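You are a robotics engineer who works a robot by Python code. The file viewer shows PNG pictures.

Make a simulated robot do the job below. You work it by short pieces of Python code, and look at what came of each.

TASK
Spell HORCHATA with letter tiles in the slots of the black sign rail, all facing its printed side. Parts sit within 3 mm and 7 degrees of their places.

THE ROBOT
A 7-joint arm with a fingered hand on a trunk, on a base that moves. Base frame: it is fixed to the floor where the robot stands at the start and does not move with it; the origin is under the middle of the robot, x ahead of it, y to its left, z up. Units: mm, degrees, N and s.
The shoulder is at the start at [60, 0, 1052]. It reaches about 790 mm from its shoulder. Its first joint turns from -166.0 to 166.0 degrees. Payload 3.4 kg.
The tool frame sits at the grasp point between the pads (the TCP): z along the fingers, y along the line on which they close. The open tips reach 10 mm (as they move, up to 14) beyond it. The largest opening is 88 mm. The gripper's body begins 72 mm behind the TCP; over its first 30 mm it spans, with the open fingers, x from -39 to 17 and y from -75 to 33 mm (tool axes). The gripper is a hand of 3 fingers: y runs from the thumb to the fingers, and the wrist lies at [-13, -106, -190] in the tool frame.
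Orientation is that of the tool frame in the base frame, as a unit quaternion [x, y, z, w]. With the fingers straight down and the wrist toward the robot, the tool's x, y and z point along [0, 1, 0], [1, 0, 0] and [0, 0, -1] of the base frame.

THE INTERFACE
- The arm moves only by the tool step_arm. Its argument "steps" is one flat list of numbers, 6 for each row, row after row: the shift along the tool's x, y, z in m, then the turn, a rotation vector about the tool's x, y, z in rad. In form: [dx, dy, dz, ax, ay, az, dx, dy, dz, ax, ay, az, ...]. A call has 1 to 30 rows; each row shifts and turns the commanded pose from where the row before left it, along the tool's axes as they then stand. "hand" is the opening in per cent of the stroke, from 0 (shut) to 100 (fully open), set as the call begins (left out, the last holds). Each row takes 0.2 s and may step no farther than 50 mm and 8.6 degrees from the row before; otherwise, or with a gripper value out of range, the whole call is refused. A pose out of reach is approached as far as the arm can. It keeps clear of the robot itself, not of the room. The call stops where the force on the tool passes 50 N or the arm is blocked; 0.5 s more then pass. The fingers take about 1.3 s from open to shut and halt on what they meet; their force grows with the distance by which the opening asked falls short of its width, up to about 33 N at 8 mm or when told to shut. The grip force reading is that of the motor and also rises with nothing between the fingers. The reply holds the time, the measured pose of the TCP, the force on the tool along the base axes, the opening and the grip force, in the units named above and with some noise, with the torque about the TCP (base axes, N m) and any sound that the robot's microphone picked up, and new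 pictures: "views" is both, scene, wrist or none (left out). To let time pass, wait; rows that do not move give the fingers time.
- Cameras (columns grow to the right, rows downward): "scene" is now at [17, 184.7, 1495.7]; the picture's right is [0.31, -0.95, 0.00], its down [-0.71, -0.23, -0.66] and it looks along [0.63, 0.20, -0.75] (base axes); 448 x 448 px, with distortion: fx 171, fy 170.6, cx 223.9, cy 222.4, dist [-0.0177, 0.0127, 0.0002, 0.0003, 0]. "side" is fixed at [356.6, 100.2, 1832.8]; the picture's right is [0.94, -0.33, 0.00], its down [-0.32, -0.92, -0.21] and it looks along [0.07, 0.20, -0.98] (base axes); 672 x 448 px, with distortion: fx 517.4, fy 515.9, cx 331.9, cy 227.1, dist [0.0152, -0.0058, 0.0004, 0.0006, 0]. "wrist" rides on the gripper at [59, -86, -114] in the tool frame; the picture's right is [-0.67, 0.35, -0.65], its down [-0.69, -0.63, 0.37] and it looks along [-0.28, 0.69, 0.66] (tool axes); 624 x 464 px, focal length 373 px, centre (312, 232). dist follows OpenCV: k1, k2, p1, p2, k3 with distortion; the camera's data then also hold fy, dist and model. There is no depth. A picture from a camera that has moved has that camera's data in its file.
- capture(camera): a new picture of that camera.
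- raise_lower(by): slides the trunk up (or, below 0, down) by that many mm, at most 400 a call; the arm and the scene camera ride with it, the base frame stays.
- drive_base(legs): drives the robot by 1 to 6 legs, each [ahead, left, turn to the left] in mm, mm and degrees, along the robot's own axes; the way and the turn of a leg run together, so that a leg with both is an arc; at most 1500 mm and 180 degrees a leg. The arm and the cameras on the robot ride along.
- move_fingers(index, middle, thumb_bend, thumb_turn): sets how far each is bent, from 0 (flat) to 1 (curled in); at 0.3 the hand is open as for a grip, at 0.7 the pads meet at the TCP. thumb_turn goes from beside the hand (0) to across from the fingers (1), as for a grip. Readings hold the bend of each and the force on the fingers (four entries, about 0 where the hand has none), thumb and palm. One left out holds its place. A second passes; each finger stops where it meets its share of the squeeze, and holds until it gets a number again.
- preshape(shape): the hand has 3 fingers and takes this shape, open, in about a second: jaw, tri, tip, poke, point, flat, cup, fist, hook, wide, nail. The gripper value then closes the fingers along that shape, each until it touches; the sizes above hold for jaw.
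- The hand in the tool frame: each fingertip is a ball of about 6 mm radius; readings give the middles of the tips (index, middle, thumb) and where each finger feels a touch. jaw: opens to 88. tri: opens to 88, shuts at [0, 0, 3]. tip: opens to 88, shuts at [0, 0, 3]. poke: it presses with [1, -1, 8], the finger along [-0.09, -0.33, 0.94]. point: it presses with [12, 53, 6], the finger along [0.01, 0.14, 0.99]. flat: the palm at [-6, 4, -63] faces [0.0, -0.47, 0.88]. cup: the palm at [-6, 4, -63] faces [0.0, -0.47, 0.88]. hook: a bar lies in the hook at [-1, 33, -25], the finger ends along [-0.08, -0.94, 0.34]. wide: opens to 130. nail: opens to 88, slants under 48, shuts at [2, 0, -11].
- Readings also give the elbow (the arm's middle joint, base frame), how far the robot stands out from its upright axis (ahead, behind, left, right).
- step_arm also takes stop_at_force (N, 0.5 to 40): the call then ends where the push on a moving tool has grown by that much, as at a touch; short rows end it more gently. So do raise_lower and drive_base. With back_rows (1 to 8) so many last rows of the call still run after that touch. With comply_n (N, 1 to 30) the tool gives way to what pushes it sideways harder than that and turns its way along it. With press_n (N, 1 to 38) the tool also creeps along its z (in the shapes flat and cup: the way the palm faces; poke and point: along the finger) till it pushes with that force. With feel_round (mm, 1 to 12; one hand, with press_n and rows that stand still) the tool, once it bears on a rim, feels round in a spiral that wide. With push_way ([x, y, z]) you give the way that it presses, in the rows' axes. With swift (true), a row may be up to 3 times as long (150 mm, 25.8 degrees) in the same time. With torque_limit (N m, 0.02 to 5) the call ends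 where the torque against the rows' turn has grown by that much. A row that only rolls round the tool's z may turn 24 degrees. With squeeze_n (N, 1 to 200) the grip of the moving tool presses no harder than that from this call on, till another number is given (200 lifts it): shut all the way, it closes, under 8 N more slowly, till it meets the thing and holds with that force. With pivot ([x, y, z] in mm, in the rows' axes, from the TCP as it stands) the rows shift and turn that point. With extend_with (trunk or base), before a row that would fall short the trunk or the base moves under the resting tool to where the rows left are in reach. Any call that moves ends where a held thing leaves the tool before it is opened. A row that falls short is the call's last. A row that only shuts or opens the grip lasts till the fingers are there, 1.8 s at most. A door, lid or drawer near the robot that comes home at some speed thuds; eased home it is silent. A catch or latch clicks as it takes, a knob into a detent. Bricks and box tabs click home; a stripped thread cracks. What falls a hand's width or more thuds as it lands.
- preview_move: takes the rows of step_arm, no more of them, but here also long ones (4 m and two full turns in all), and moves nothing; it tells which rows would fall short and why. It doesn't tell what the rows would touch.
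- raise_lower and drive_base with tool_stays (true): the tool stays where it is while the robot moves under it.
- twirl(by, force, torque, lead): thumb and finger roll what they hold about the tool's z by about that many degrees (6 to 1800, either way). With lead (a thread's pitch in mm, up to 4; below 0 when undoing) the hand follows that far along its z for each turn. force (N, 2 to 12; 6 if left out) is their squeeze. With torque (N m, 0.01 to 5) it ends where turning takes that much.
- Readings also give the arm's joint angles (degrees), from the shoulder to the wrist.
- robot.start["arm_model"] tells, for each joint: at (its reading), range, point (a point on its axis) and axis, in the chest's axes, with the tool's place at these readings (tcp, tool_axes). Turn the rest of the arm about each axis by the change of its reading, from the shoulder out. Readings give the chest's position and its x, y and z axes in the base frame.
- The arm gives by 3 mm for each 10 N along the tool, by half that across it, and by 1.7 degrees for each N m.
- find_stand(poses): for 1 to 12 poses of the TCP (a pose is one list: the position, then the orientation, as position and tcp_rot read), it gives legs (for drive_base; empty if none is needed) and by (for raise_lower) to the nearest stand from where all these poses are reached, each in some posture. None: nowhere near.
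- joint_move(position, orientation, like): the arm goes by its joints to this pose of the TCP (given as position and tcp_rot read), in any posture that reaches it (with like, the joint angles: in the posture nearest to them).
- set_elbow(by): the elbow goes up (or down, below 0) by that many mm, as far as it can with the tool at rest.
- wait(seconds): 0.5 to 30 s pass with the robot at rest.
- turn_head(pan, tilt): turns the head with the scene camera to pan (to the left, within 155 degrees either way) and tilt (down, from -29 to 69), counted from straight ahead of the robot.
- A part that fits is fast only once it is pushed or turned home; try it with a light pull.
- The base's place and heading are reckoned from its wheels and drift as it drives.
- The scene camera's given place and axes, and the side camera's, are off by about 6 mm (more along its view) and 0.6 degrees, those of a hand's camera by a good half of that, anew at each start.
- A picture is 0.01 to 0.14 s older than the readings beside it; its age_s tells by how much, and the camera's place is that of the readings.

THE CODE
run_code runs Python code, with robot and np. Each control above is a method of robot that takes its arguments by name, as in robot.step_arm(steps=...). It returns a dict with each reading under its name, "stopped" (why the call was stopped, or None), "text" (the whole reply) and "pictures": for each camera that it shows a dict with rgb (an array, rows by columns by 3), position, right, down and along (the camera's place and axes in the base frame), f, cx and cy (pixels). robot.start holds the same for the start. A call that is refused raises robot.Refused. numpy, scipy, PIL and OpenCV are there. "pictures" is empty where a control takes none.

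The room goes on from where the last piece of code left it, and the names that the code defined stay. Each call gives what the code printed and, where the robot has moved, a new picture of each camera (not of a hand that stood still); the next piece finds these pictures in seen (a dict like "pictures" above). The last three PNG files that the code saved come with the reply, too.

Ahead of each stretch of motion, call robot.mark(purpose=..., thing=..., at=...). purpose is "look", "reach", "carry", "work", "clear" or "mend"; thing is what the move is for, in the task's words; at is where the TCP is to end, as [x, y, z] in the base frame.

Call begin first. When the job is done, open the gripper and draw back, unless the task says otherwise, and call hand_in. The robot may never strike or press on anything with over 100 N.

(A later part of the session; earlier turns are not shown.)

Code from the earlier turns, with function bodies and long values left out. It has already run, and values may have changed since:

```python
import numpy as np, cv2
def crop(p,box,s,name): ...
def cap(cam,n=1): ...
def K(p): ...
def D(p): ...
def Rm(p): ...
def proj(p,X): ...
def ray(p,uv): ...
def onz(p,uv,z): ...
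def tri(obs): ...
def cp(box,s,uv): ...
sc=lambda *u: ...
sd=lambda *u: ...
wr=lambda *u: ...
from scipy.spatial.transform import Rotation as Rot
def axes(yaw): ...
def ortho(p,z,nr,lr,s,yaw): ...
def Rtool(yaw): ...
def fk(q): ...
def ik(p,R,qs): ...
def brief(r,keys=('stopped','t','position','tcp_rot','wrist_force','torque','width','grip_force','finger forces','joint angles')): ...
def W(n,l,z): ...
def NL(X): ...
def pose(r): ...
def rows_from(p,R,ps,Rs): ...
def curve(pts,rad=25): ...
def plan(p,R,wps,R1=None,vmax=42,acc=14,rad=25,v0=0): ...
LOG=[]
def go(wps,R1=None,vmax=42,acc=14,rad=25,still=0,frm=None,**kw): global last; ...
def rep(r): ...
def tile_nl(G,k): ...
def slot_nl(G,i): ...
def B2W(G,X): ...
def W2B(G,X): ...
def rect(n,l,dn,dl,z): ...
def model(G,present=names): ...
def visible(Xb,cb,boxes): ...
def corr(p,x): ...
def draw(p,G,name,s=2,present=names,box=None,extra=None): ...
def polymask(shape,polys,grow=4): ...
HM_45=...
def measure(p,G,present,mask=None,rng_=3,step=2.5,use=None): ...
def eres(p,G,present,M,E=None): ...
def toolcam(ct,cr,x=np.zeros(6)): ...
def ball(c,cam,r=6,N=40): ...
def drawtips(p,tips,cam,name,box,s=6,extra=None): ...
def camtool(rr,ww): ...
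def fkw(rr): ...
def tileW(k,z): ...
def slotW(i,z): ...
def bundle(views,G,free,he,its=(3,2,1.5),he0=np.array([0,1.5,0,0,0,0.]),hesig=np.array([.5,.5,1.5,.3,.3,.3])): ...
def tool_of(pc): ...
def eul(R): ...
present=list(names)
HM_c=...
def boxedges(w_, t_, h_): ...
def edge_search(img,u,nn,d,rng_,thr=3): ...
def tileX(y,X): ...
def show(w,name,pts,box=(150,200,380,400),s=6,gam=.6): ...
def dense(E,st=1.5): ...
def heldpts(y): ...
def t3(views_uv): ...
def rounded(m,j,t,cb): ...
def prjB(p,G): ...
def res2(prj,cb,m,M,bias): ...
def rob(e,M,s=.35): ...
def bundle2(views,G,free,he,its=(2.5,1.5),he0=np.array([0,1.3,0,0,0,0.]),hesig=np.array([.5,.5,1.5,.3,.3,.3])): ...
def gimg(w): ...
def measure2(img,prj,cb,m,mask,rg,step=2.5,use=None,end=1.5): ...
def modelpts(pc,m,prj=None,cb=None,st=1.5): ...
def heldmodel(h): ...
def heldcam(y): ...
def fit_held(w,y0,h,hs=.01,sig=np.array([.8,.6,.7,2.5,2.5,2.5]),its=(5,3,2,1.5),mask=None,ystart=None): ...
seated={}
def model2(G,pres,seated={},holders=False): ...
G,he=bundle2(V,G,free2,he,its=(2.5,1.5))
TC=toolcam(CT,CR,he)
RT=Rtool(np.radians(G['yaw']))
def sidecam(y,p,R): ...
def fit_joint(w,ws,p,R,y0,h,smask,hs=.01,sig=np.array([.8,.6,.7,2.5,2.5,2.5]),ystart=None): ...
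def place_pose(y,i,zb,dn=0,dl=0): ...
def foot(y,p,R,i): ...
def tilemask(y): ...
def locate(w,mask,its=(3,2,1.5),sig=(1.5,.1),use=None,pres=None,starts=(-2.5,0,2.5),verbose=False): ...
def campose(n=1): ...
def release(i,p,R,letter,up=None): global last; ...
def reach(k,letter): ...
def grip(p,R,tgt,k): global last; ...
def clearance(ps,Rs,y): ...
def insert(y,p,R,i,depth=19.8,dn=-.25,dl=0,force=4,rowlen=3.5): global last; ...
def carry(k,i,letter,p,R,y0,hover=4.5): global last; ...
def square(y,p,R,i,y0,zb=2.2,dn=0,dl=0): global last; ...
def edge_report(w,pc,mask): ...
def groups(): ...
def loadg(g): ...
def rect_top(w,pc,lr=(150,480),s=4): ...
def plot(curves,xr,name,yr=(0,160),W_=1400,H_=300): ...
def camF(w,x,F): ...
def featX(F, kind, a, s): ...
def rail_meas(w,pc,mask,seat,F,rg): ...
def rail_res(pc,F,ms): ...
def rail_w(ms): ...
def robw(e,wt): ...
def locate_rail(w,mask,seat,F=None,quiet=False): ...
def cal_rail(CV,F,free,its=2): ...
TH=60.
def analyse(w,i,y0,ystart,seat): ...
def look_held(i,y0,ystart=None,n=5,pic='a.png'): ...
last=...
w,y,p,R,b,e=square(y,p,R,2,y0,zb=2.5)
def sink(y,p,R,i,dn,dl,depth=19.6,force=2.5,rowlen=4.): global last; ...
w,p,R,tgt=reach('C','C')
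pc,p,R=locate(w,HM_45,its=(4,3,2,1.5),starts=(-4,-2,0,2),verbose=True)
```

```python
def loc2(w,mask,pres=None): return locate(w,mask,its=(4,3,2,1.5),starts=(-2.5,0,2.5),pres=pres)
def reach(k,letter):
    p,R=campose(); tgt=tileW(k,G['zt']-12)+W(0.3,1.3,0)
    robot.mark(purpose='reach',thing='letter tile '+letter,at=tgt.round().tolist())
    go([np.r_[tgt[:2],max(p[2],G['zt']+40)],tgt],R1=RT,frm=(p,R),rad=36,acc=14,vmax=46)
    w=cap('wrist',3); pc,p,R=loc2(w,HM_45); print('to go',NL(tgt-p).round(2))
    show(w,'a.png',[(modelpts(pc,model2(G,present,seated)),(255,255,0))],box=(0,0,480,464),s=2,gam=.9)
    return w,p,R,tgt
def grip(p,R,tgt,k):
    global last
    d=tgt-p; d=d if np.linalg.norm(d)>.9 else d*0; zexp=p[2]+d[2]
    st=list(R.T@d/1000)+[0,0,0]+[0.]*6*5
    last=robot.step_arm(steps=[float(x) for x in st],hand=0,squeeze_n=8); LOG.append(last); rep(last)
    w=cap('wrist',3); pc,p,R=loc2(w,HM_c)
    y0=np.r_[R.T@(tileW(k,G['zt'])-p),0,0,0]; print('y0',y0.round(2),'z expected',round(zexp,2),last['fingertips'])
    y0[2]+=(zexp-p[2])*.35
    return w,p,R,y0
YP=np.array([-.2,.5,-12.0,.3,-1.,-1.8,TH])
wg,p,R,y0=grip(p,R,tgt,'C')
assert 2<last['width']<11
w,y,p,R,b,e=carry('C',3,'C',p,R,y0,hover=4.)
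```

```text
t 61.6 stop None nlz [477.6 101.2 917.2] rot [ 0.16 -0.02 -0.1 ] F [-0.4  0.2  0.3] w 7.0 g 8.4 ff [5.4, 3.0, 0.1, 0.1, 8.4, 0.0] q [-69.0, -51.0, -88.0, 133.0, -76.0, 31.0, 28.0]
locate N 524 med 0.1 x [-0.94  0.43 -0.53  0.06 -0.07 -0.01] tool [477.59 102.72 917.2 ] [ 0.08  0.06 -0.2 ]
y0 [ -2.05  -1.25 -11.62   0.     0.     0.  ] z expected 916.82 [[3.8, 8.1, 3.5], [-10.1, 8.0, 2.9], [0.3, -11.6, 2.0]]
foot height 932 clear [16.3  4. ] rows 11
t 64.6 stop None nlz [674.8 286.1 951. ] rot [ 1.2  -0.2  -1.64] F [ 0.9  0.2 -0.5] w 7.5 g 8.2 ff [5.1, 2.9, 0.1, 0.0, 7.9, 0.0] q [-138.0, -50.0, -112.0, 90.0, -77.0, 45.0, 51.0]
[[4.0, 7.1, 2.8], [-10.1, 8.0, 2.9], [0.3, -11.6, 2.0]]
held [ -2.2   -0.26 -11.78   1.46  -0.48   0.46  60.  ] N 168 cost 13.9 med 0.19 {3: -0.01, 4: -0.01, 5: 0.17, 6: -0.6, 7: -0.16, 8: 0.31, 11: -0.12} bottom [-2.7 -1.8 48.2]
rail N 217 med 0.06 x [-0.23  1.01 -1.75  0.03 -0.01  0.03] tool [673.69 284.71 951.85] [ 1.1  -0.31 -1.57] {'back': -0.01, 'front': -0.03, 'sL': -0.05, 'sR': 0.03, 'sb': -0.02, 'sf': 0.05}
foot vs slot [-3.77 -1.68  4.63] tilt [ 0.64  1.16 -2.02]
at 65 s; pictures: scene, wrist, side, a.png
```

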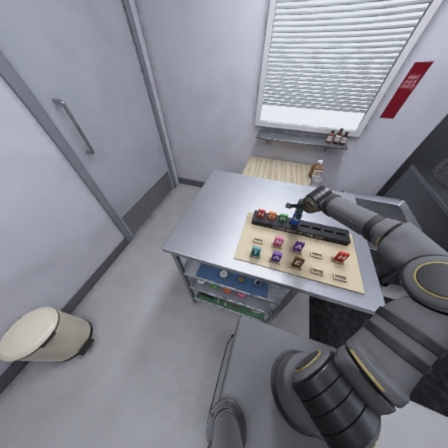

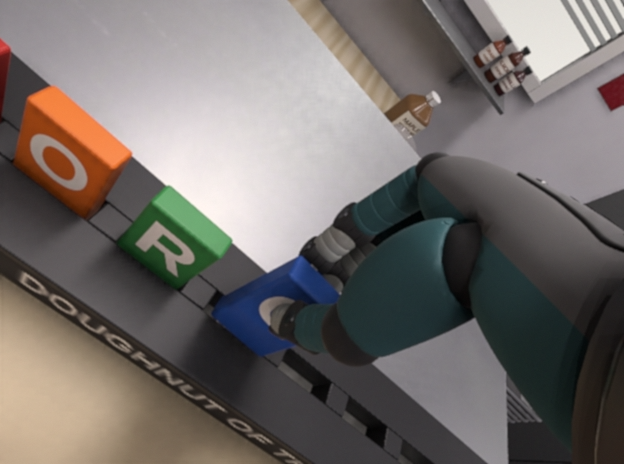

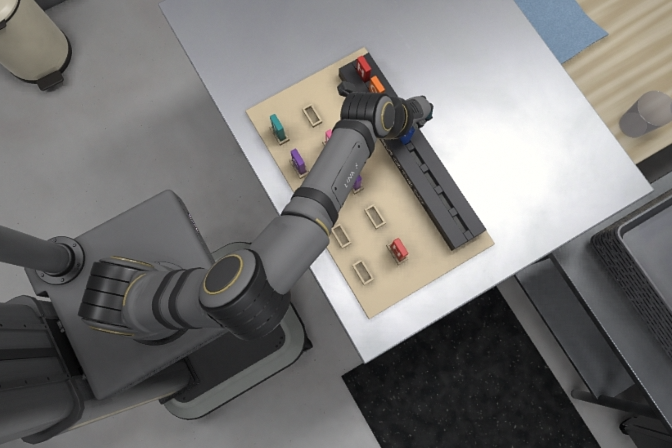

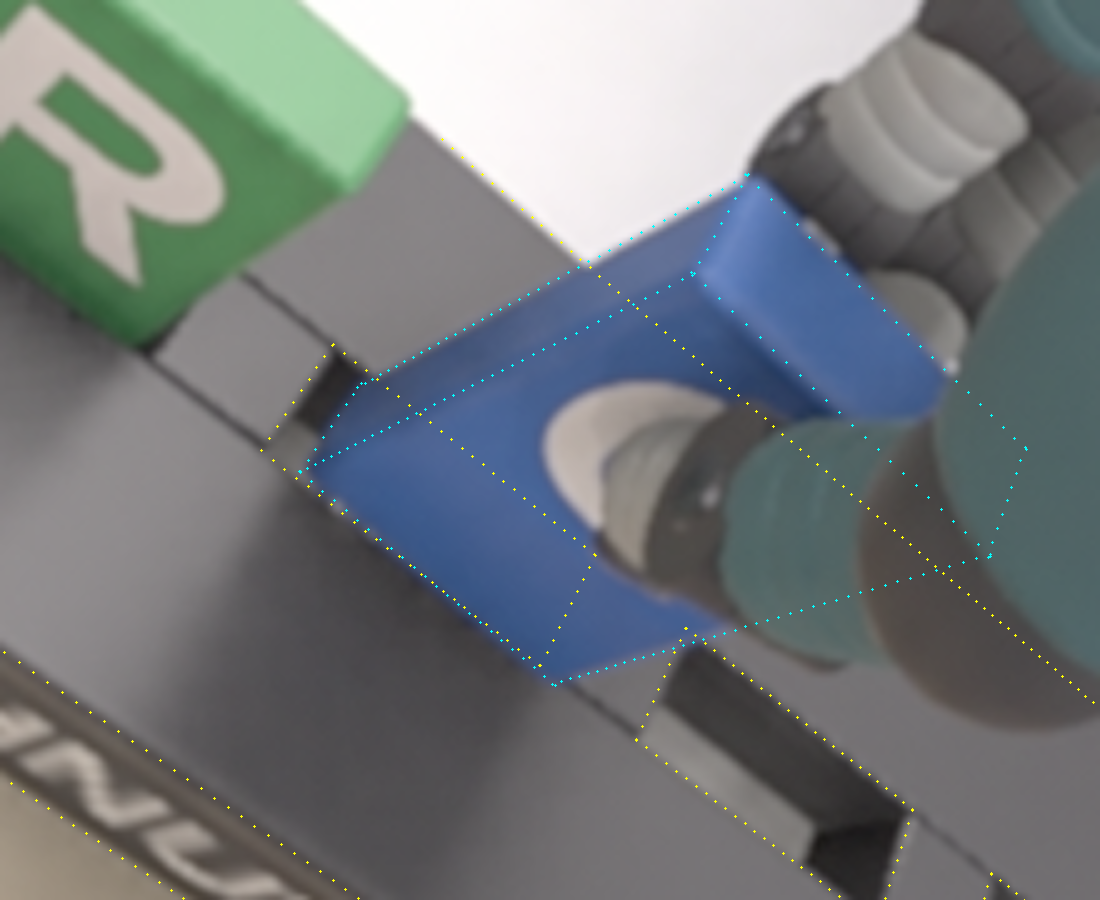

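```python
w,y,p,R,b,e=square(y,p,R,3,y0,zb=2.4)
```

```text
t 65.5 stop None nlz [675.6 287.  949.6] rot [ 0.49 -1.68  0.31] F [0.2 0.4 0.6] w 7.5 g 7.6 ff [5.0, 2.8, 0.1, 0.0, 8.1, 0.1] q [-138.0, -50.0, -112.0, 91.0, -78.0, 43.0, 51.0]
[[4.0, 7.1, 2.8], [-10.1, 8.0, 2.9], [0.3, -11.6, 2.0]]
held [ -2.2   -0.28 -11.76   1.34  -0.48   0.8   60.  ] N 165 cost 8.3 med 0.11 {3: 0.01, 4: 0.02, 5: -0.0, 6: -0.1, 7: -0.25, 8: 0.03, 11: -0.05} bottom [-2.7  -1.69 48.22]
rail N 203 med 0.07 x [-0.13  0.59 -1.64  0.03 -0.01 -0.05] tool [675.46 286.75 949.3 ] [ 0.35 -1.57  0.36] {'back': 0.0, 'front': -0.02, 'sL': 0.03, 'sR': -0.11, 'sb': 0.01, 'sf': 0.03}
foot vs slot [-0.76 -0.33  2.05] tilt [-0.13 -0.24 -0.45]
at 66 s; pictures: scene, wrist, side, a.png
```

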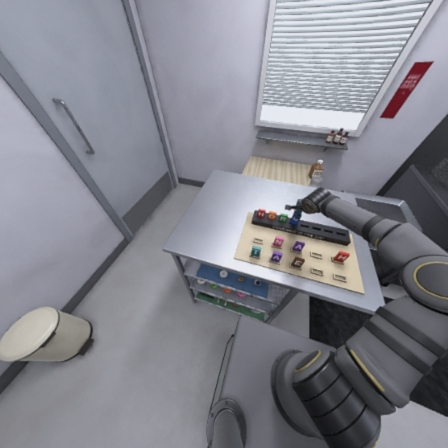

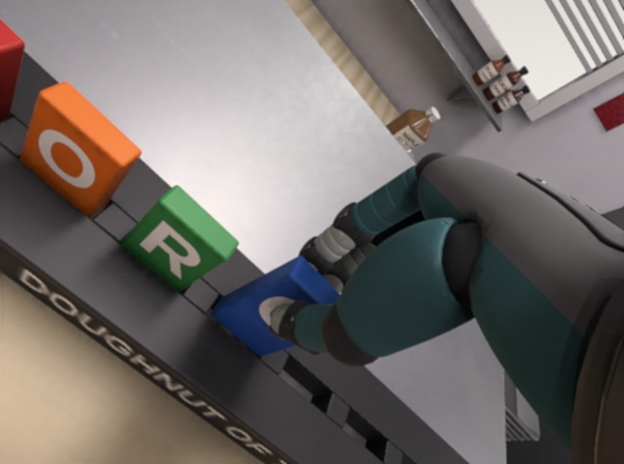

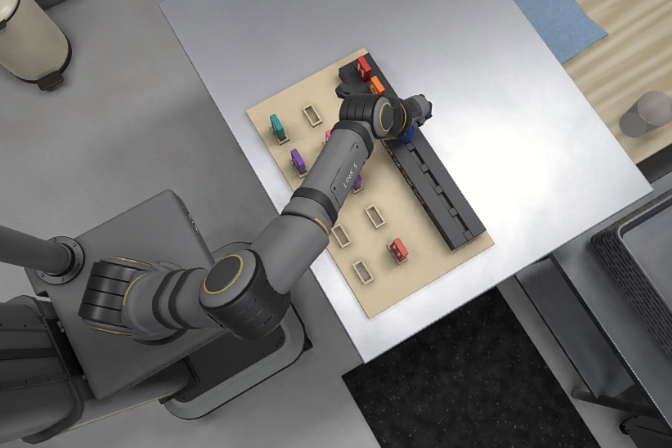

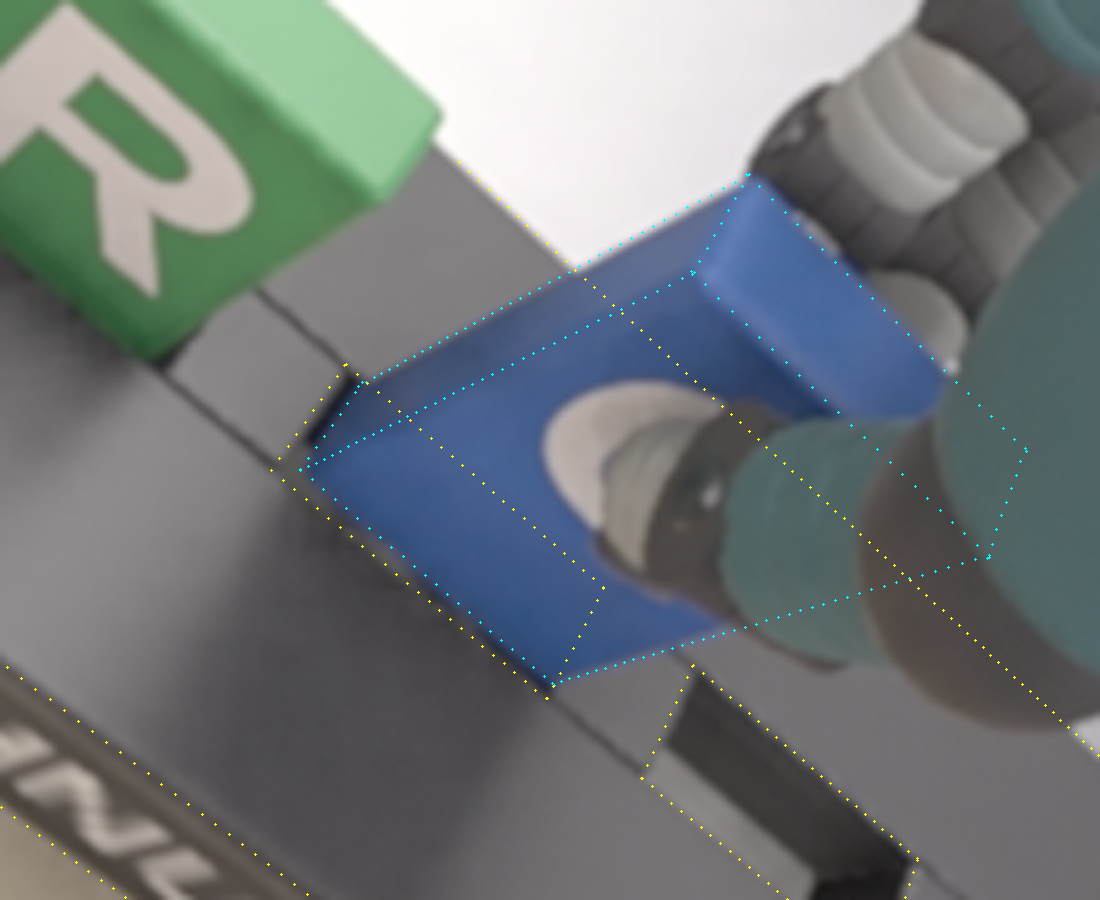

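```python
p,R,b=sink(y,p,R,3,.7,.2)
```

```text
t 68.2 stop stopped in row 9: the force on the tool changed by as much as was asked; the commanded pose now lies on the row's line, as far along as the tool got nlz [676.9 289.7 928. ] rot [ 0.49 -1.68  0.31] F [-0.3 -0.3  0.3] w 7.7 g 7.9 ff [5.2, 3.2, 0.0, 0.0, 8.1, 0.0] q [-140.0, -52.0, -115.0, 92.0, -82.0, 41.0, 54.0]
[[4.0, 7.1, 2.8], [-10.1, 8.0, 2.9], [-0.1, -12.2, 1.9]]
rail N 194 med 0.07 x [ 0.17  1.62 -1.08  0.11 -0.06 -0.01] tool [676.66 287.96 929.51] [ 0.36 -1.44  0.37] {'back': 0.01, 'front': 0.03, 'sL': -0.05, 'sR': 0.02, 'sb': -0.05, 'sf': -0.04}
foot vs slot [  0.33   0.89 -17.73] tilt [-0.12 -0.11 -0.43]
at 68 s; pictures: scene, wrist, side, a.png
```

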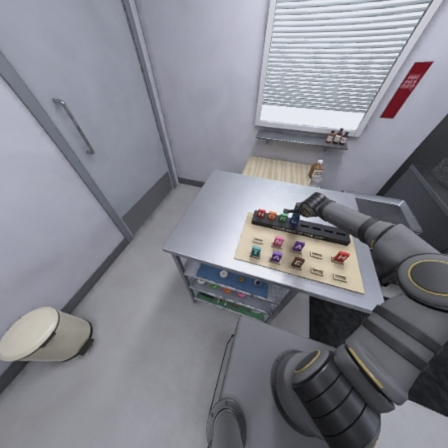

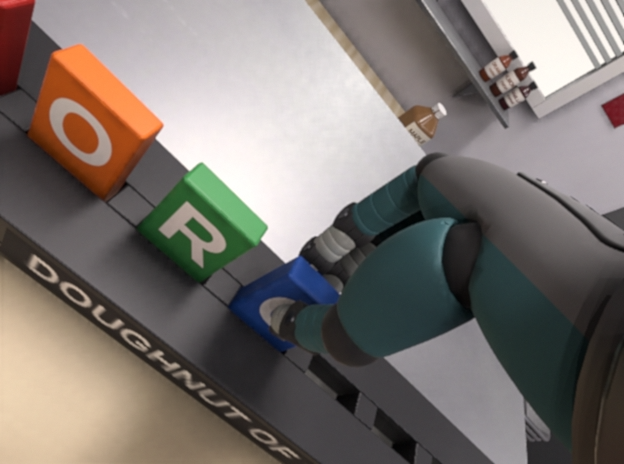

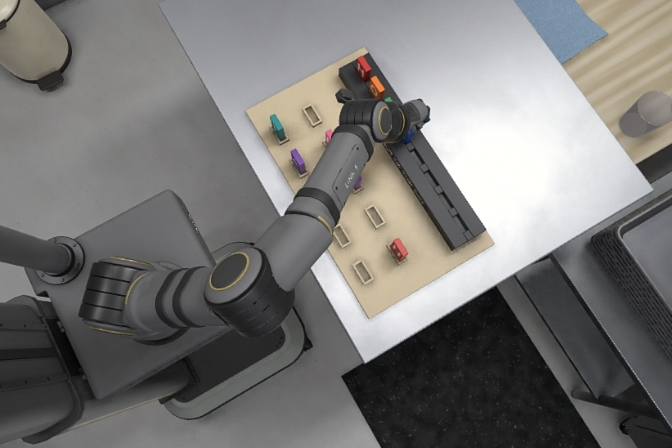

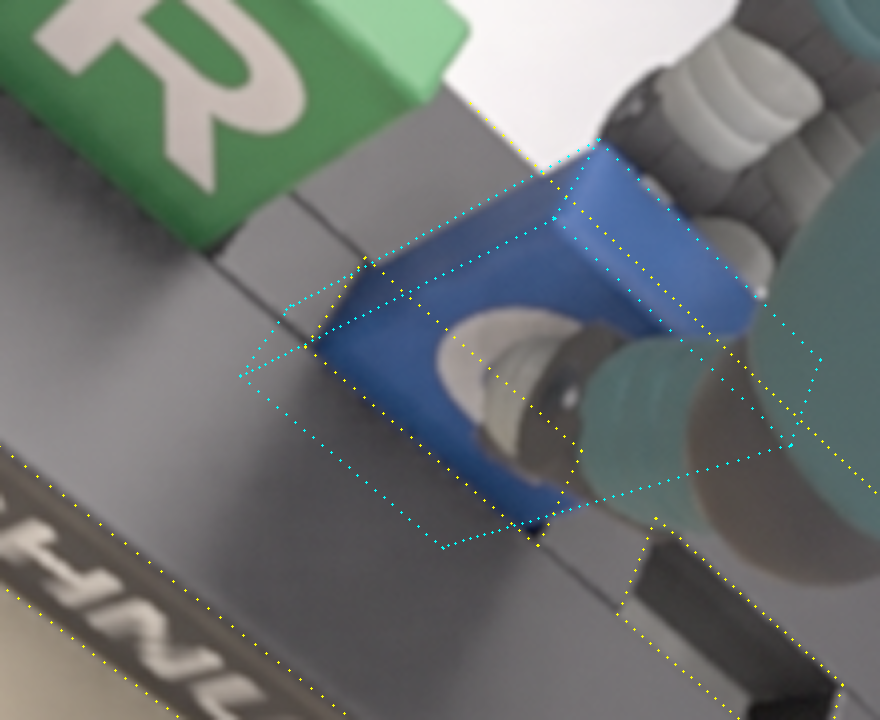

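```python
release(3,p,R,'C')
w,p,R,tgt=reach('H2','H')
```

```text
t 71.1 stop None nlz [677.5 289.2 963.3] rot [ 0.49 -1.68  0.31] F [ 0.9 -0.6  0.9] w 37.8 g 0.0 ff [0.1, 0.0, 0.0, 0.0, 0.0, 0.0] q [-138.0, -50.0, -111.0, 90.0, -76.0, 45.0, 49.0]
t 73.3 stop None nlz [550.7 103.2 915.8] rot [ 0.02  0.16 -0.1 ] F [0.6 0.3 0. ] w 37.8 g 0.0 ff [0.0, 0.0, 0.0, 0.0, 0.0, 0.1] q [-91.0, -49.0, -100.0, 117.0, -74.0, 30.0, 29.0]
locate N 457 med 0.14 x [-1.01  0.7  -1.11  0.15 -0.03 -0.05] tool [550.27 102.84 916.68] [-0.01  0.09 -0.12]
to go [ 1.32 -0.93  0.14]
at 73 s; pictures: scene, wrist, side, a.png
```

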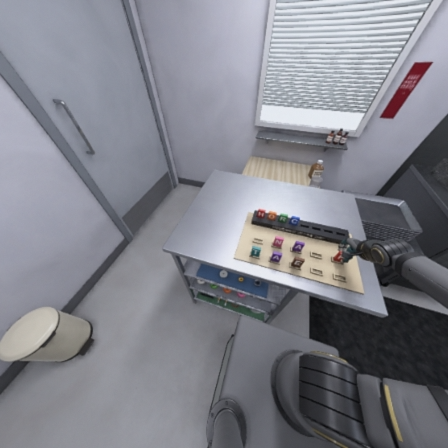

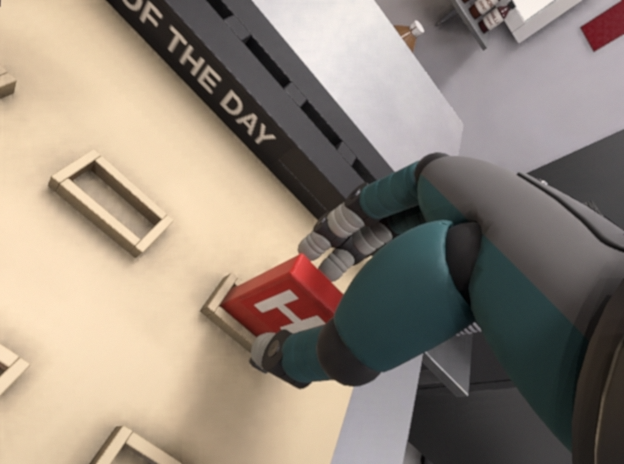

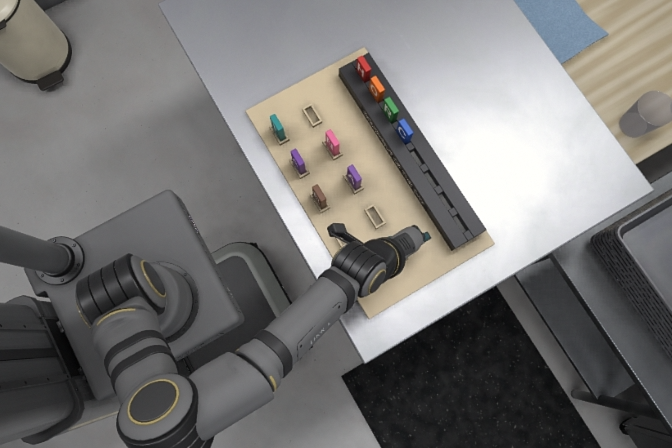

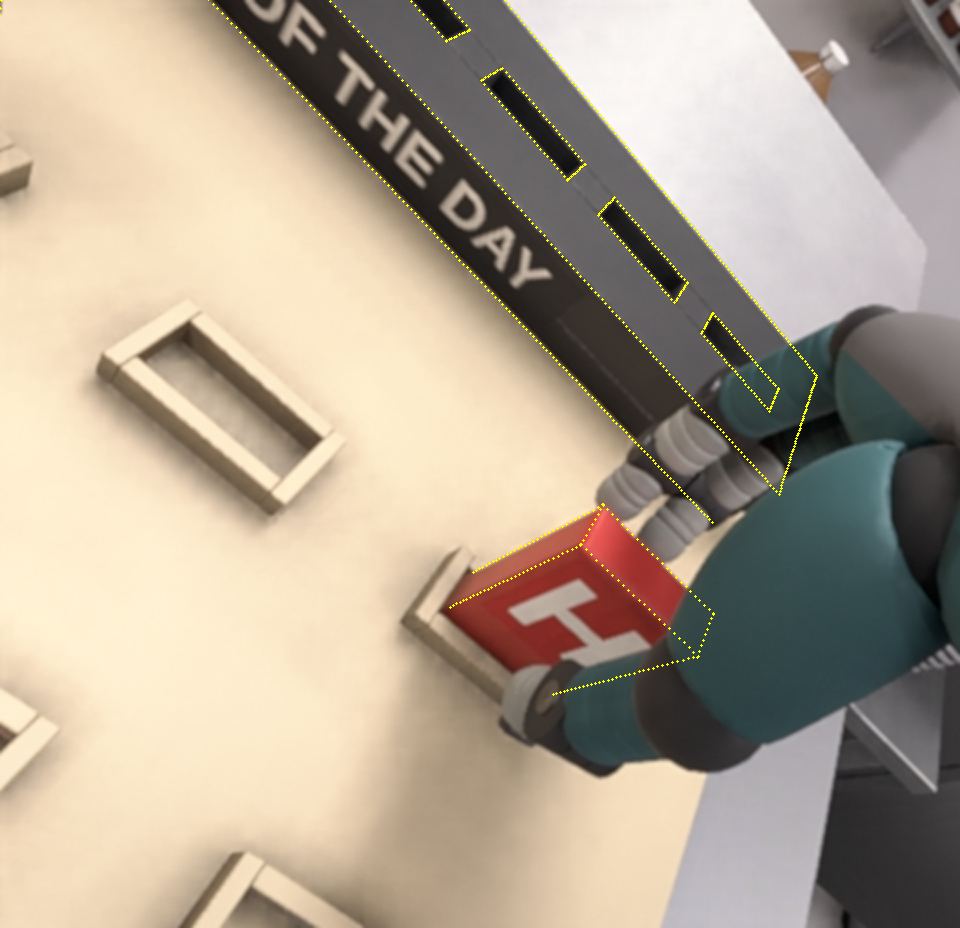

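```python
def held_in_holder(w,y0):
    E=boxedges(G['tw']+6,G['tt']+6,1.).reshape(-1,3); X=E*[1,1,14]+[0,0,47]
    u=proj(TC,tileX(y0,X)); lo=polymask((464,624),[cv2.convexHull(u.astype(np.int32))[:,0]],1)
    return fit_held(w,np.r_[y0[:3],0,-.5,-.5],TH,sig=np.array([1,1,.12,1.2,1.2,3]),its=(3,2,1.5),mask=HM_c|lo)
def carry(k,i,letter,p,R,y0,yp,hover=3.8):
    global last
    present.remove(k)
    p1,R1=place_pose(yp,i,G['zr']+hover,dn=1.4); fz=p[2]-(G['zt']-TH)
    left=NL(p-p1)[1]>25
    for zf in (925,932,938,944,950,956,962):
        zc=zf+fz
        if left: wps=[np.r_[p[:2],zc],np.r_[(p1+W(-55,6,0))[:2],zc],np.r_[p1[:2],zc],p1]; rad=[40,60,27]
        else: wps=[np.r_[p[:2],zc],np.r_[p1[:2],zc],p1]; rad=[36,28]
        ps,Rs=plan(p,R,wps,R1,46,13,rad)
        f=np.clip((np.arange(len(ps))+1-2)/(len(ps)-3),0,1); rv=Rot.from_matrix(R.T@R1).as_rotvec(); Rs=[R@Rot.from_rotvec(rv*t).as_matrix() for t in f]
        c=clearance([p]+list(ps),[R]+Rs,yp)
        if c[0]>=14: break
    print('foot height',zf,'clear',np.round(c,1),'rows',len(ps),'first rows',[NL(q-p).round(1).tolist() for q in ps[:2]]); assert c[0]>11
    robot.mark(purpose='carry',thing='letter tile '+letter,at=place_pose(yp,i,G['zr']-18)[0].round().tolist())
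    last=robot.step_arm(steps=rows_from(p,R,ps,Rs)); LOG.append(last); rep(last); print(last['fingertips'])
    return look_held(i,y0,yp)
wg,p,R,y0=grip(p,R,tgt,'H2')
assert 2<last['width']<11
yp=held_in_holder(wg,y0); yp[3]+=.6
w,y,p,R,b,e=carry('H2',4,'H',p,R,y0,yp)
```

```text
t 75.0 stop None nlz [552.3 103.8 917.6] rot [ 0.02  0.16 -0.1 ] F [ 0.1 -0.6  1. ] w 2.9 g 7.5 ff [5.4, 1.7, 0.1, 0.0, 6.6, 0.0] q [-91.0, -49.0, -100.0, 117.0, -73.0, 31.0, 29.0]
locate N 440 med 0.16 x [-1.49 -0.52 -0.6   0.08 -0.22 -0.04] tool [551.86 102.61 916.6 ] [-0.17 -0.02 -0.14]
y0 [ -2.05  -0.56 -12.21   0.     0.     0.  ] z expected 916.82 [[5.4, 5.6, 4.3], [-9.0, 7.8, 3.9], [0.1, -13.8, 3.0]]
held [ -2.35  -2.01 -12.12  -0.62  -0.03  -0.24  60.  ] N 55 cost 8.8 med 0.49 {5: -0.08, 6: 0.5, 8: -0.12, 9: 1.54, 11: 0.43} bottom [-2.38 -1.36 47.88]
foot height 925 clear [16.3  3.8] rows 9 first rows [[0.0, 0.0, 6.2], [0.1, 0.1, 24.6]]
t 77.3 stop None nlz [679.3 236.3 950.4] rot [ 0.18  0.15 -0.02] F [ 0.7  0.4 -0.7] w 2.1 g 7.9 ff [7.7, 2.1, 0.0, 0.0, 9.8, 0.0] q [-133.0, -52.0, -111.0, 89.0, -74.0, 44.0, 41.0]
[[5.2, 4.8, 4.0], [-8.9, 7.0, 4.1], [0.1, -13.8, 3.0]]
held [ -1.41  -2.95 -12.11  -0.79  -2.36  -4.62  60.  ] N 176 cost 10.5 med 0.13 {3: 0.31, 4: 0.01, 5: -0.03, 6: 0.09, 7: -0.37, 8: -0.45, 9: -0.01, 11: 0.05} bottom [-3.84 -2.02 47.83]
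rail N 195 med 0.06 x [ 0.09  1.51 -0.43 -0.01 -0.01  0.06] tool [677.57 235.55 950.95] [ 0.05  0.06 -0.03] {'back': -0.0, 'front': -0.07, 'sL': 0.05, 'sR': -0.1, 'sb': -0.01, 'sf': 0.08}
foot vs slot [-0.38 -3.04  4.14] tilt [-2.31 -0.74  4.59]
at 77 s; pictures: scene, wrist, side, a.png
```

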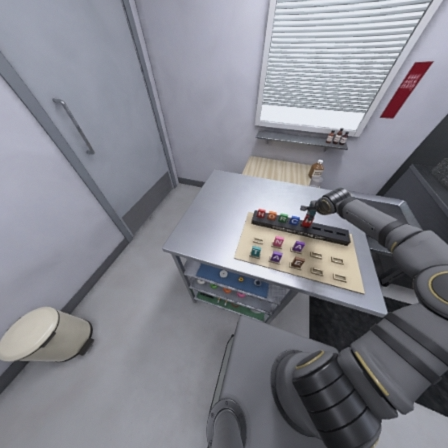

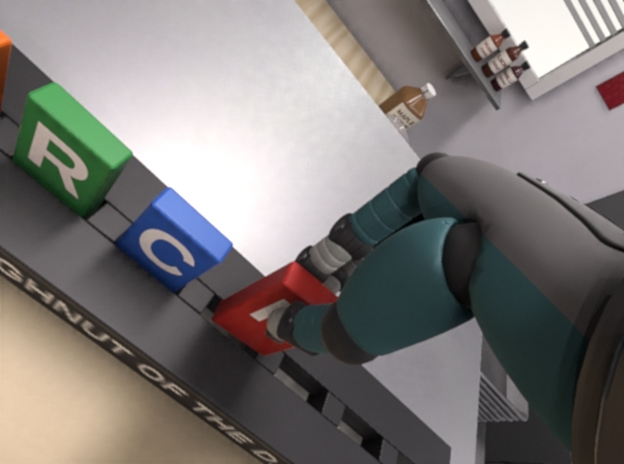

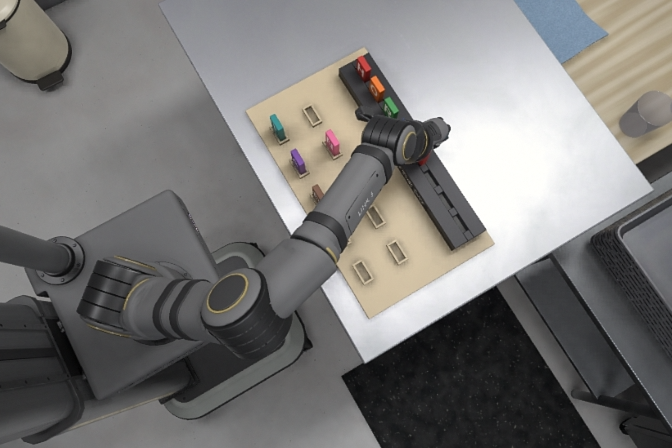

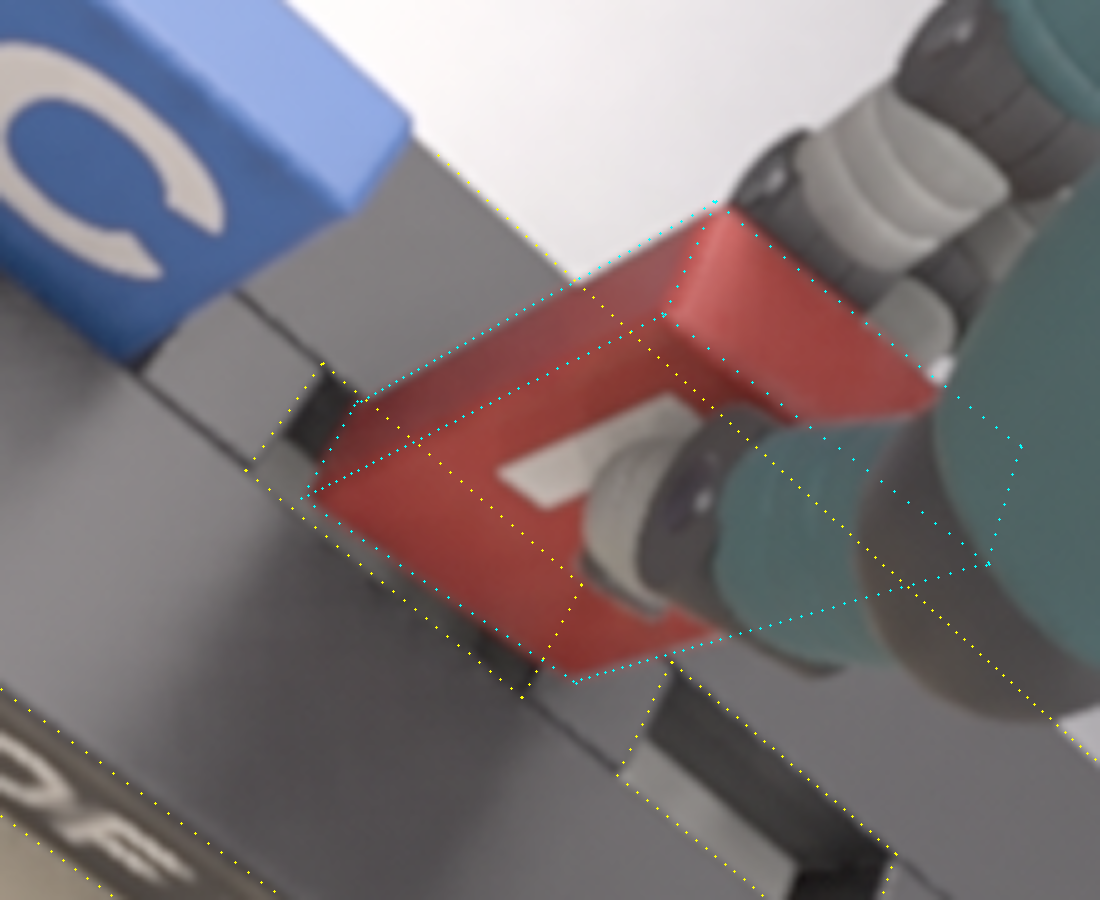

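```python
y0=np.r_[y[:2],y0[2],y[3:6]]
w,y,p,R,b,e=square(y,p,R,4,y0,zb=2.4)
```

```text
t 78.0 stop None nlz [680.1 236.9 949.5] rot [ 2.44  0.82 -4.57] F [ 0.3 -0.2 -0.7] w 2.1 g 8.0 ff [7.6, 2.1, 0.0, 0.0, 9.8, 0.0] q [-134.0, -52.0, -112.0, 88.0, -73.0, 44.0, 46.0]
[[5.2, 4.8, 4.0], [-8.9, 7.0, 4.1], [0.1, -13.8, 3.0]]
held [ -1.42  -2.92 -12.13  -0.74  -2.38  -4.9   60.  ] N 171 cost 7.8 med 0.12 {3: -0.03, 4: 0.01, 5: -0.02, 6: -0.14, 7: -0.45, 8: 0.22, 9: -0.09, 11: -0.04} bottom [-3.88 -2.04 47.81]
rail N 201 med 0.07 x [ 0.68  1.27 -2.11 -0.15  0.03  0.29] tool [678.94 237.28 950.25] [ 2.23  0.97 -4.26] {'back': 0.04, 'front': -0.09, 'sL': 0.04, 'sR': -0.15, 'sb': -0.02, 'sf': 0.07}
foot vs slot [0.01 0.67 3.4 ] tilt [-0.14  0.22  0.65]
at 78 s; pictures: scene, wrist, side, a.png
```

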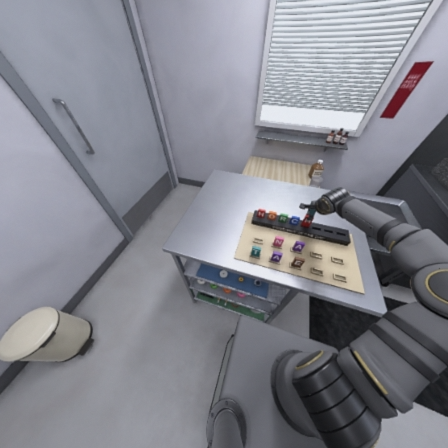

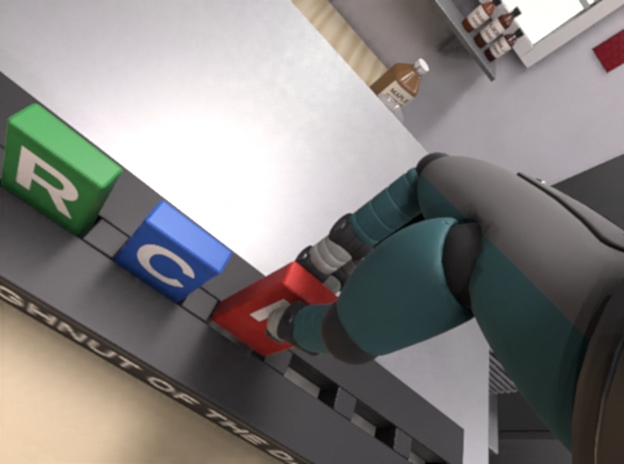

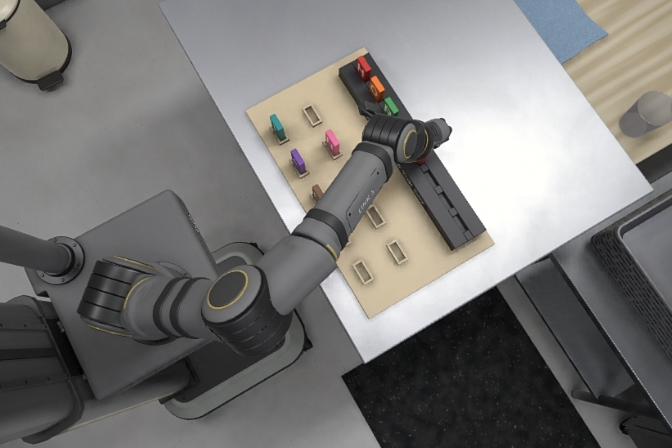

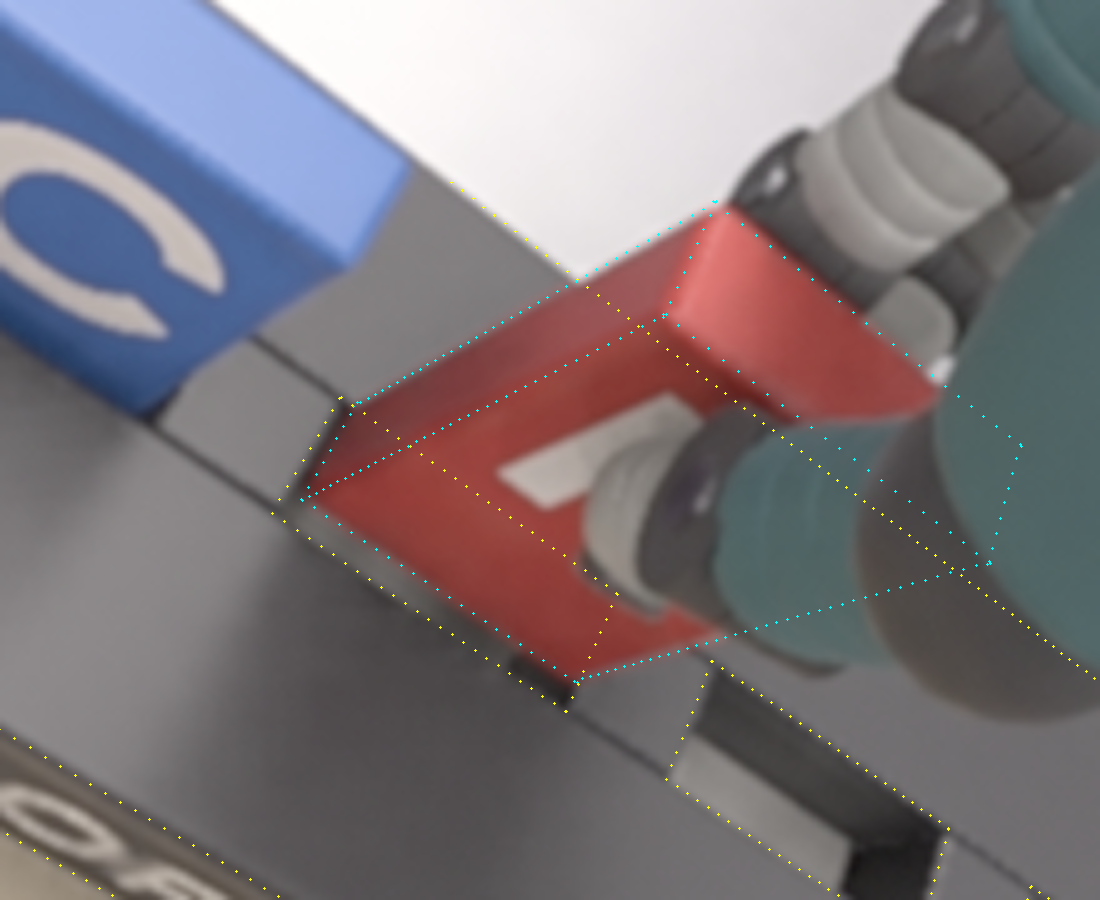

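```python
p,R,b=sink(y,p,R,4,-.1,-.9)
```

```text
t 80.8 stop stopped in row 10: the force on the tool changed by as much as was asked; the commanded pose now lies on the row's line, as far along as the tool got nlz [678.8 236.7 930. ] rot [ 2.44  0.82 -4.65] F [-0.3 -0.4  1.6] w 2.1 g 8.6 ff [7.8, 2.0, 0.0, 0.1, 10.2, 0.0] q [-134.0, -53.0, -114.0, 89.0, -76.0, 42.0, 48.0]
[[5.2, 4.8, 4.0], [-9.5, 7.3, 3.1], [1.3, -13.9, 2.9]]
rail N 191 med 0.06 x [ 1.14  0.88 -0.53  0.03 -0.    0.01] tool [678.51 236.48 929.86] [ 2.42  0.87 -4.56] {'back': -0.04, 'front': -0.05, 'sL': -0.01, 'sR': 0.0, 'sb': -0.02, 'sf': 0.09}
foot vs slot [ -0.34   0.03 -17.01] tilt [0.04 0.11 0.34]
at 81 s; pictures: scene, wrist, side, a.png
```

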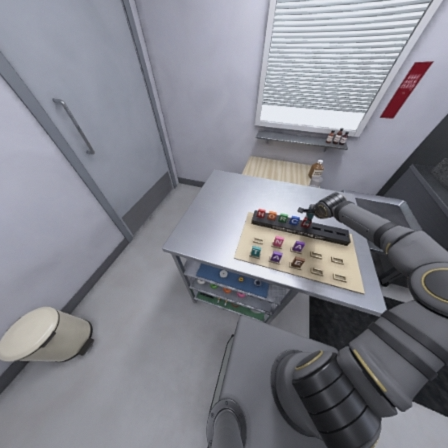

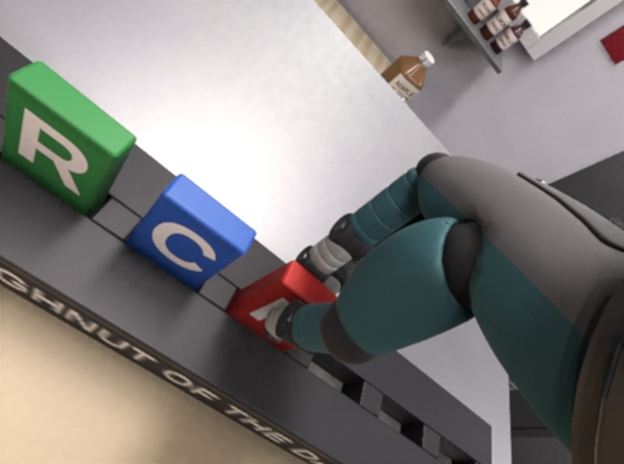

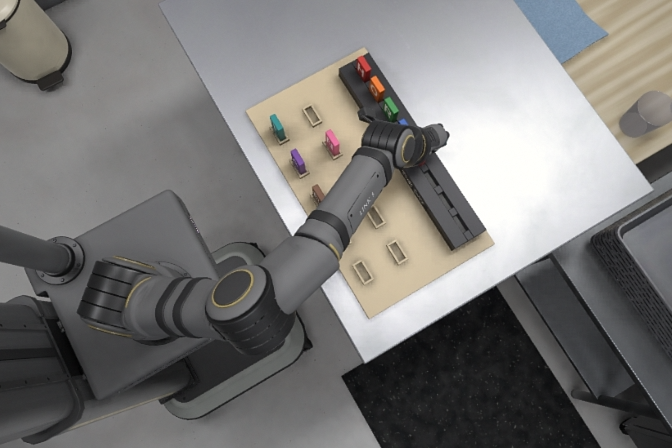

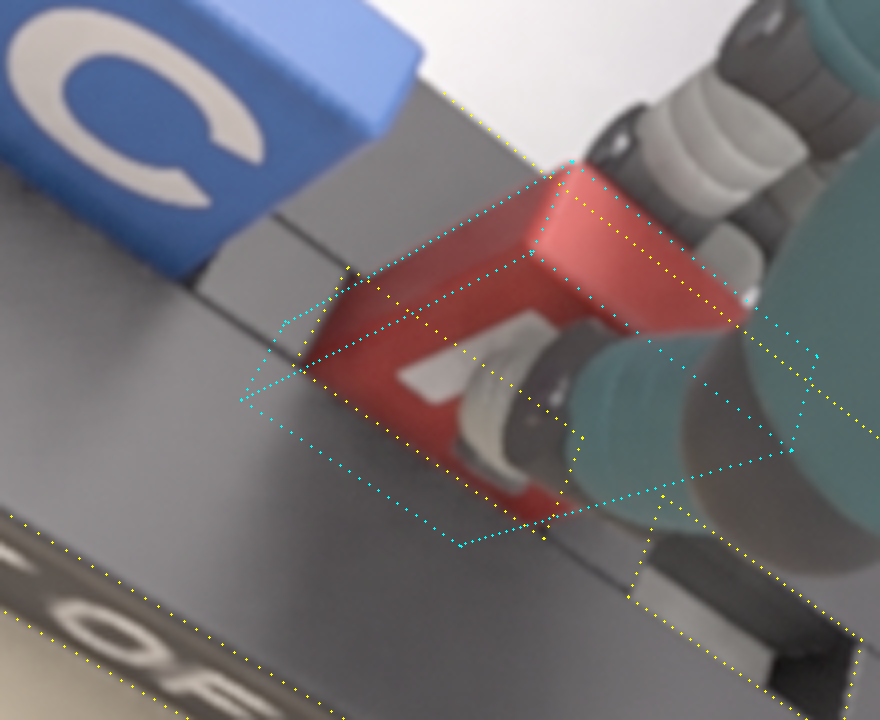

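```python
release(4,p,R,'H')
w,p,R,tgt=reach('A2','A')
```

```text
t 83.6 stop None nlz [678.6 239.3 963.5] rot [ 2.44  0.82 -4.65] F [0.4 0.2 1.3] w 38.5 g 0.0 ff [0.1, 0.0, 0.0, 0.0, 0.0, 0.1] q [-133.0, -51.0, -110.0, 87.0, -72.0, 46.0, 44.0]
t 85.4 stop None nlz [550.9 260.8 917.9] rot [0.57 0.02 0.06] F [0.8 0.5 0.2] w 38.8 g 0.0 ff [0.1, 0.0, 0.1, 0.0, 0.0, 0.0] q [-114.0, -30.0, -104.0, 125.0, -80.0, 27.0, 66.0]
locate N 519 med 0.13 x [ 0.01  0.71 -1.6   0.19  0.04  0.03] tool [550.89 260.45 919.66] [ 0.36  0.25 -0.05]
to go [ 0.67  0.5  -2.85]
at 85 s; pictures: scene, wrist, side, a.png
```

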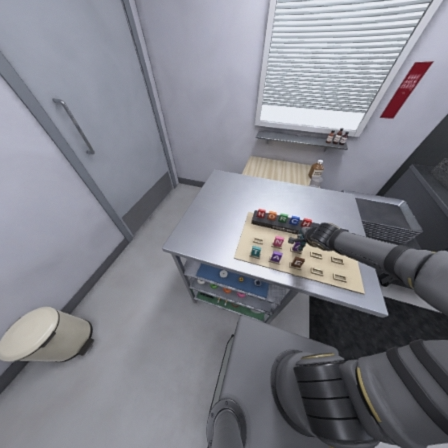

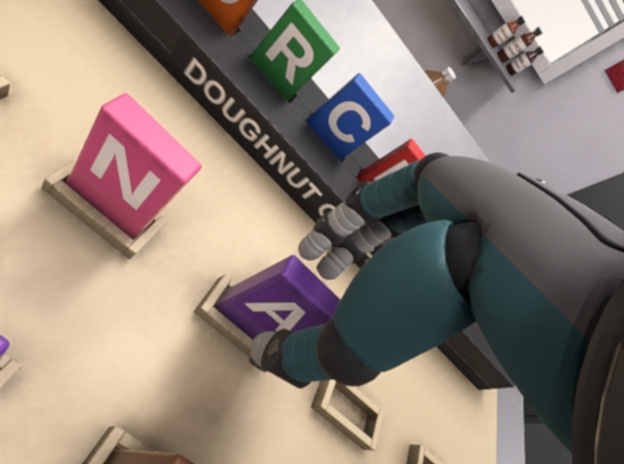

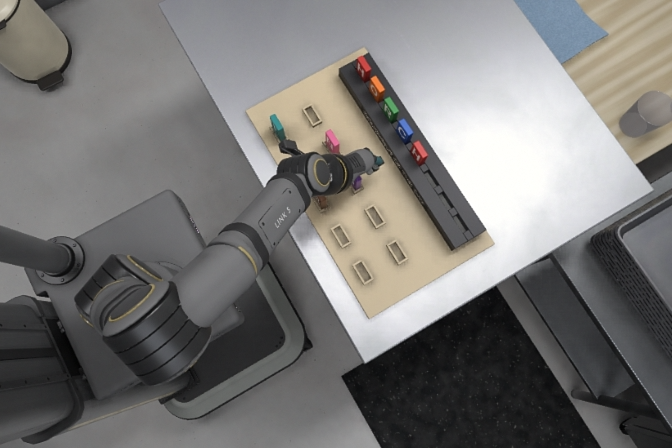

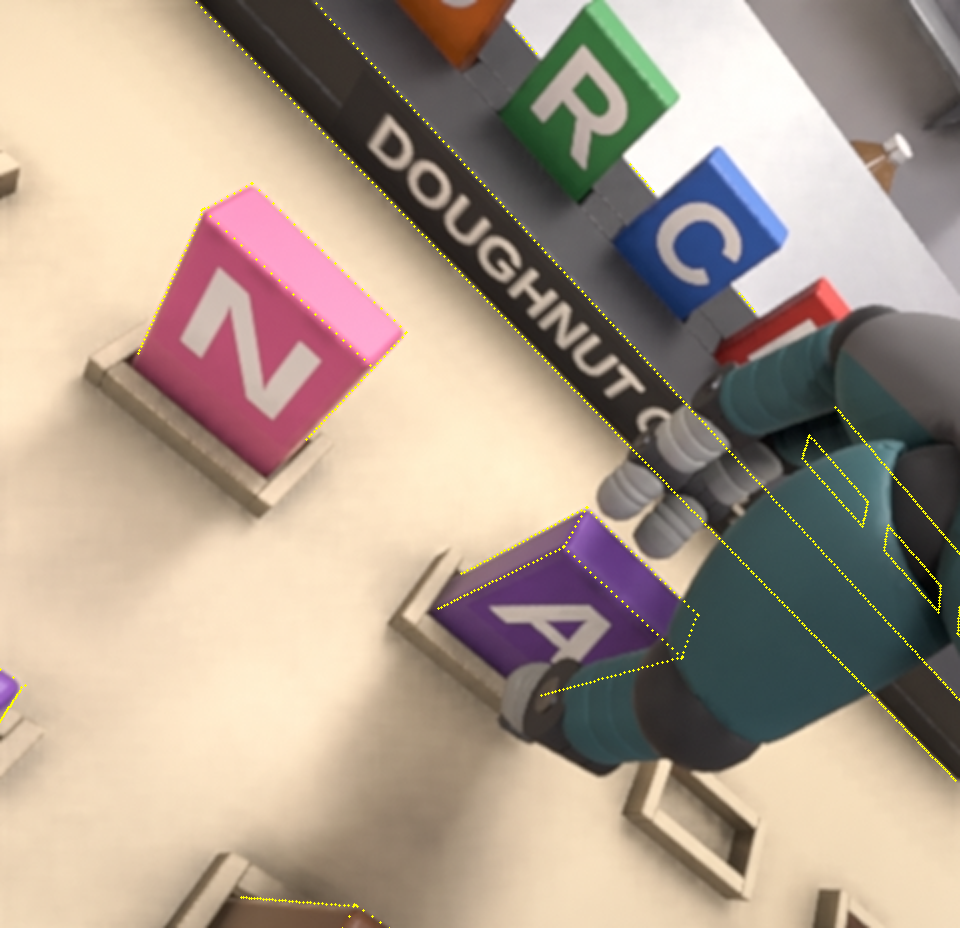

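```python
def predict(wg,y0):
    yp=held_in_holder(wg,y0); ft=np.array(last['fingertips']); d=ft[1,1]-ft[0,1]
    yp[5]=.5*yp[5]-1.3*d; yp[4]=yp[4]*.5-.5-.4*d; yp[3]+=.3; print('predict',yp.round(2)); return yp
wg,p,R,y0=grip(p,R,tgt,'A2')
assert 1<last['width']<11
yp=predict(wg,y0)
w,y,p,R,b,e=carry('A2',5,'A',p,R,y0,yp)
```

```text
t 87.1 stop None nlz [551.5 262.  916.1] rot [0.57 0.02 0.06] F [-0.4  0.3  0.5] w 5.5 g 7.8 ff [3.1, 1.8, 0.0, 0.0, 5.0, 0.0] q [-114.0, -30.0, -105.0, 125.0, -82.0, 27.0, 67.0]
locate N 509 med 0.19 x [-0.45  0.08 -0.41  0.01  0.04 -0.01] tool [552.16 260.93 916.37] [ 0.32  0.11 -0.03]
y0 [ -1.21  -0.93 -12.46   0.     0.     0.  ] z expected 916.82 [[4.4, 8.1, 4.2], [-9.5, 7.7, 4.3], [-0.5, -13.0, 3.1]]
held [ -0.74  -2.75 -12.28  -0.97  -0.04   3.47  60.  ] N 70 cost 6.3 med 0.11 {3: 0.77, 5: -0.73, 6: -1.17, 8: -0.23, 9: 0.1, 11: 0.02} bottom [-0.82 -1.73 47.72]
predict [ -0.74  -2.75 -12.28  -0.67  -0.36   2.25  60.  ]
foot height 925 clear [14.7  3.8] rows 8 first rows [[0.0, 0.0, 6.5], [0.5, -0.5, 25.8]]
t 89.2 stop None nlz [678.6 187.3 949.9] rot [0.28 0.38 2.35] F [ 0.1 -0.6 -0.7] w 5.4 g 7.6 ff [5.3, 3.0, 0.1, 0.0, 8.3, 0.1] q [-127.0, -54.0, -110.0, 86.0, -69.0, 43.0, 28.0]
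[[5.1, 7.9, 1.8], [-9.5, 7.7, 4.3], [-0.9, -12.2, 4.3]]
held [ -1.18   0.06 -12.29   0.98   0.86   1.67  60.  ] N 150 cost 14.6 med 0.15 {3: 0.06, 4: -0.06, 5: -0.29, 6: -0.63, 7: 1.49, 8: 0.37, 11: -0.01} bottom [-0.26 -0.96 47.69]
rail N 172 med 0.09 x [-0.09  0.35 -1.96 -0.04 -0.    0.05] tool [677.72 187.01 951.36] [0.18 0.53 2.35] {'back': 0.05, 'front': -0.08, 'sL': 0.08, 'sR': -0.09, 'sb': -0.03, 'sf': 0.1}
foot vs slot [0.46 1.94 4.7 ] tilt [1.01 1.53 0.68]
at 89 s; pictures: scene, wrist, side, a.png
```

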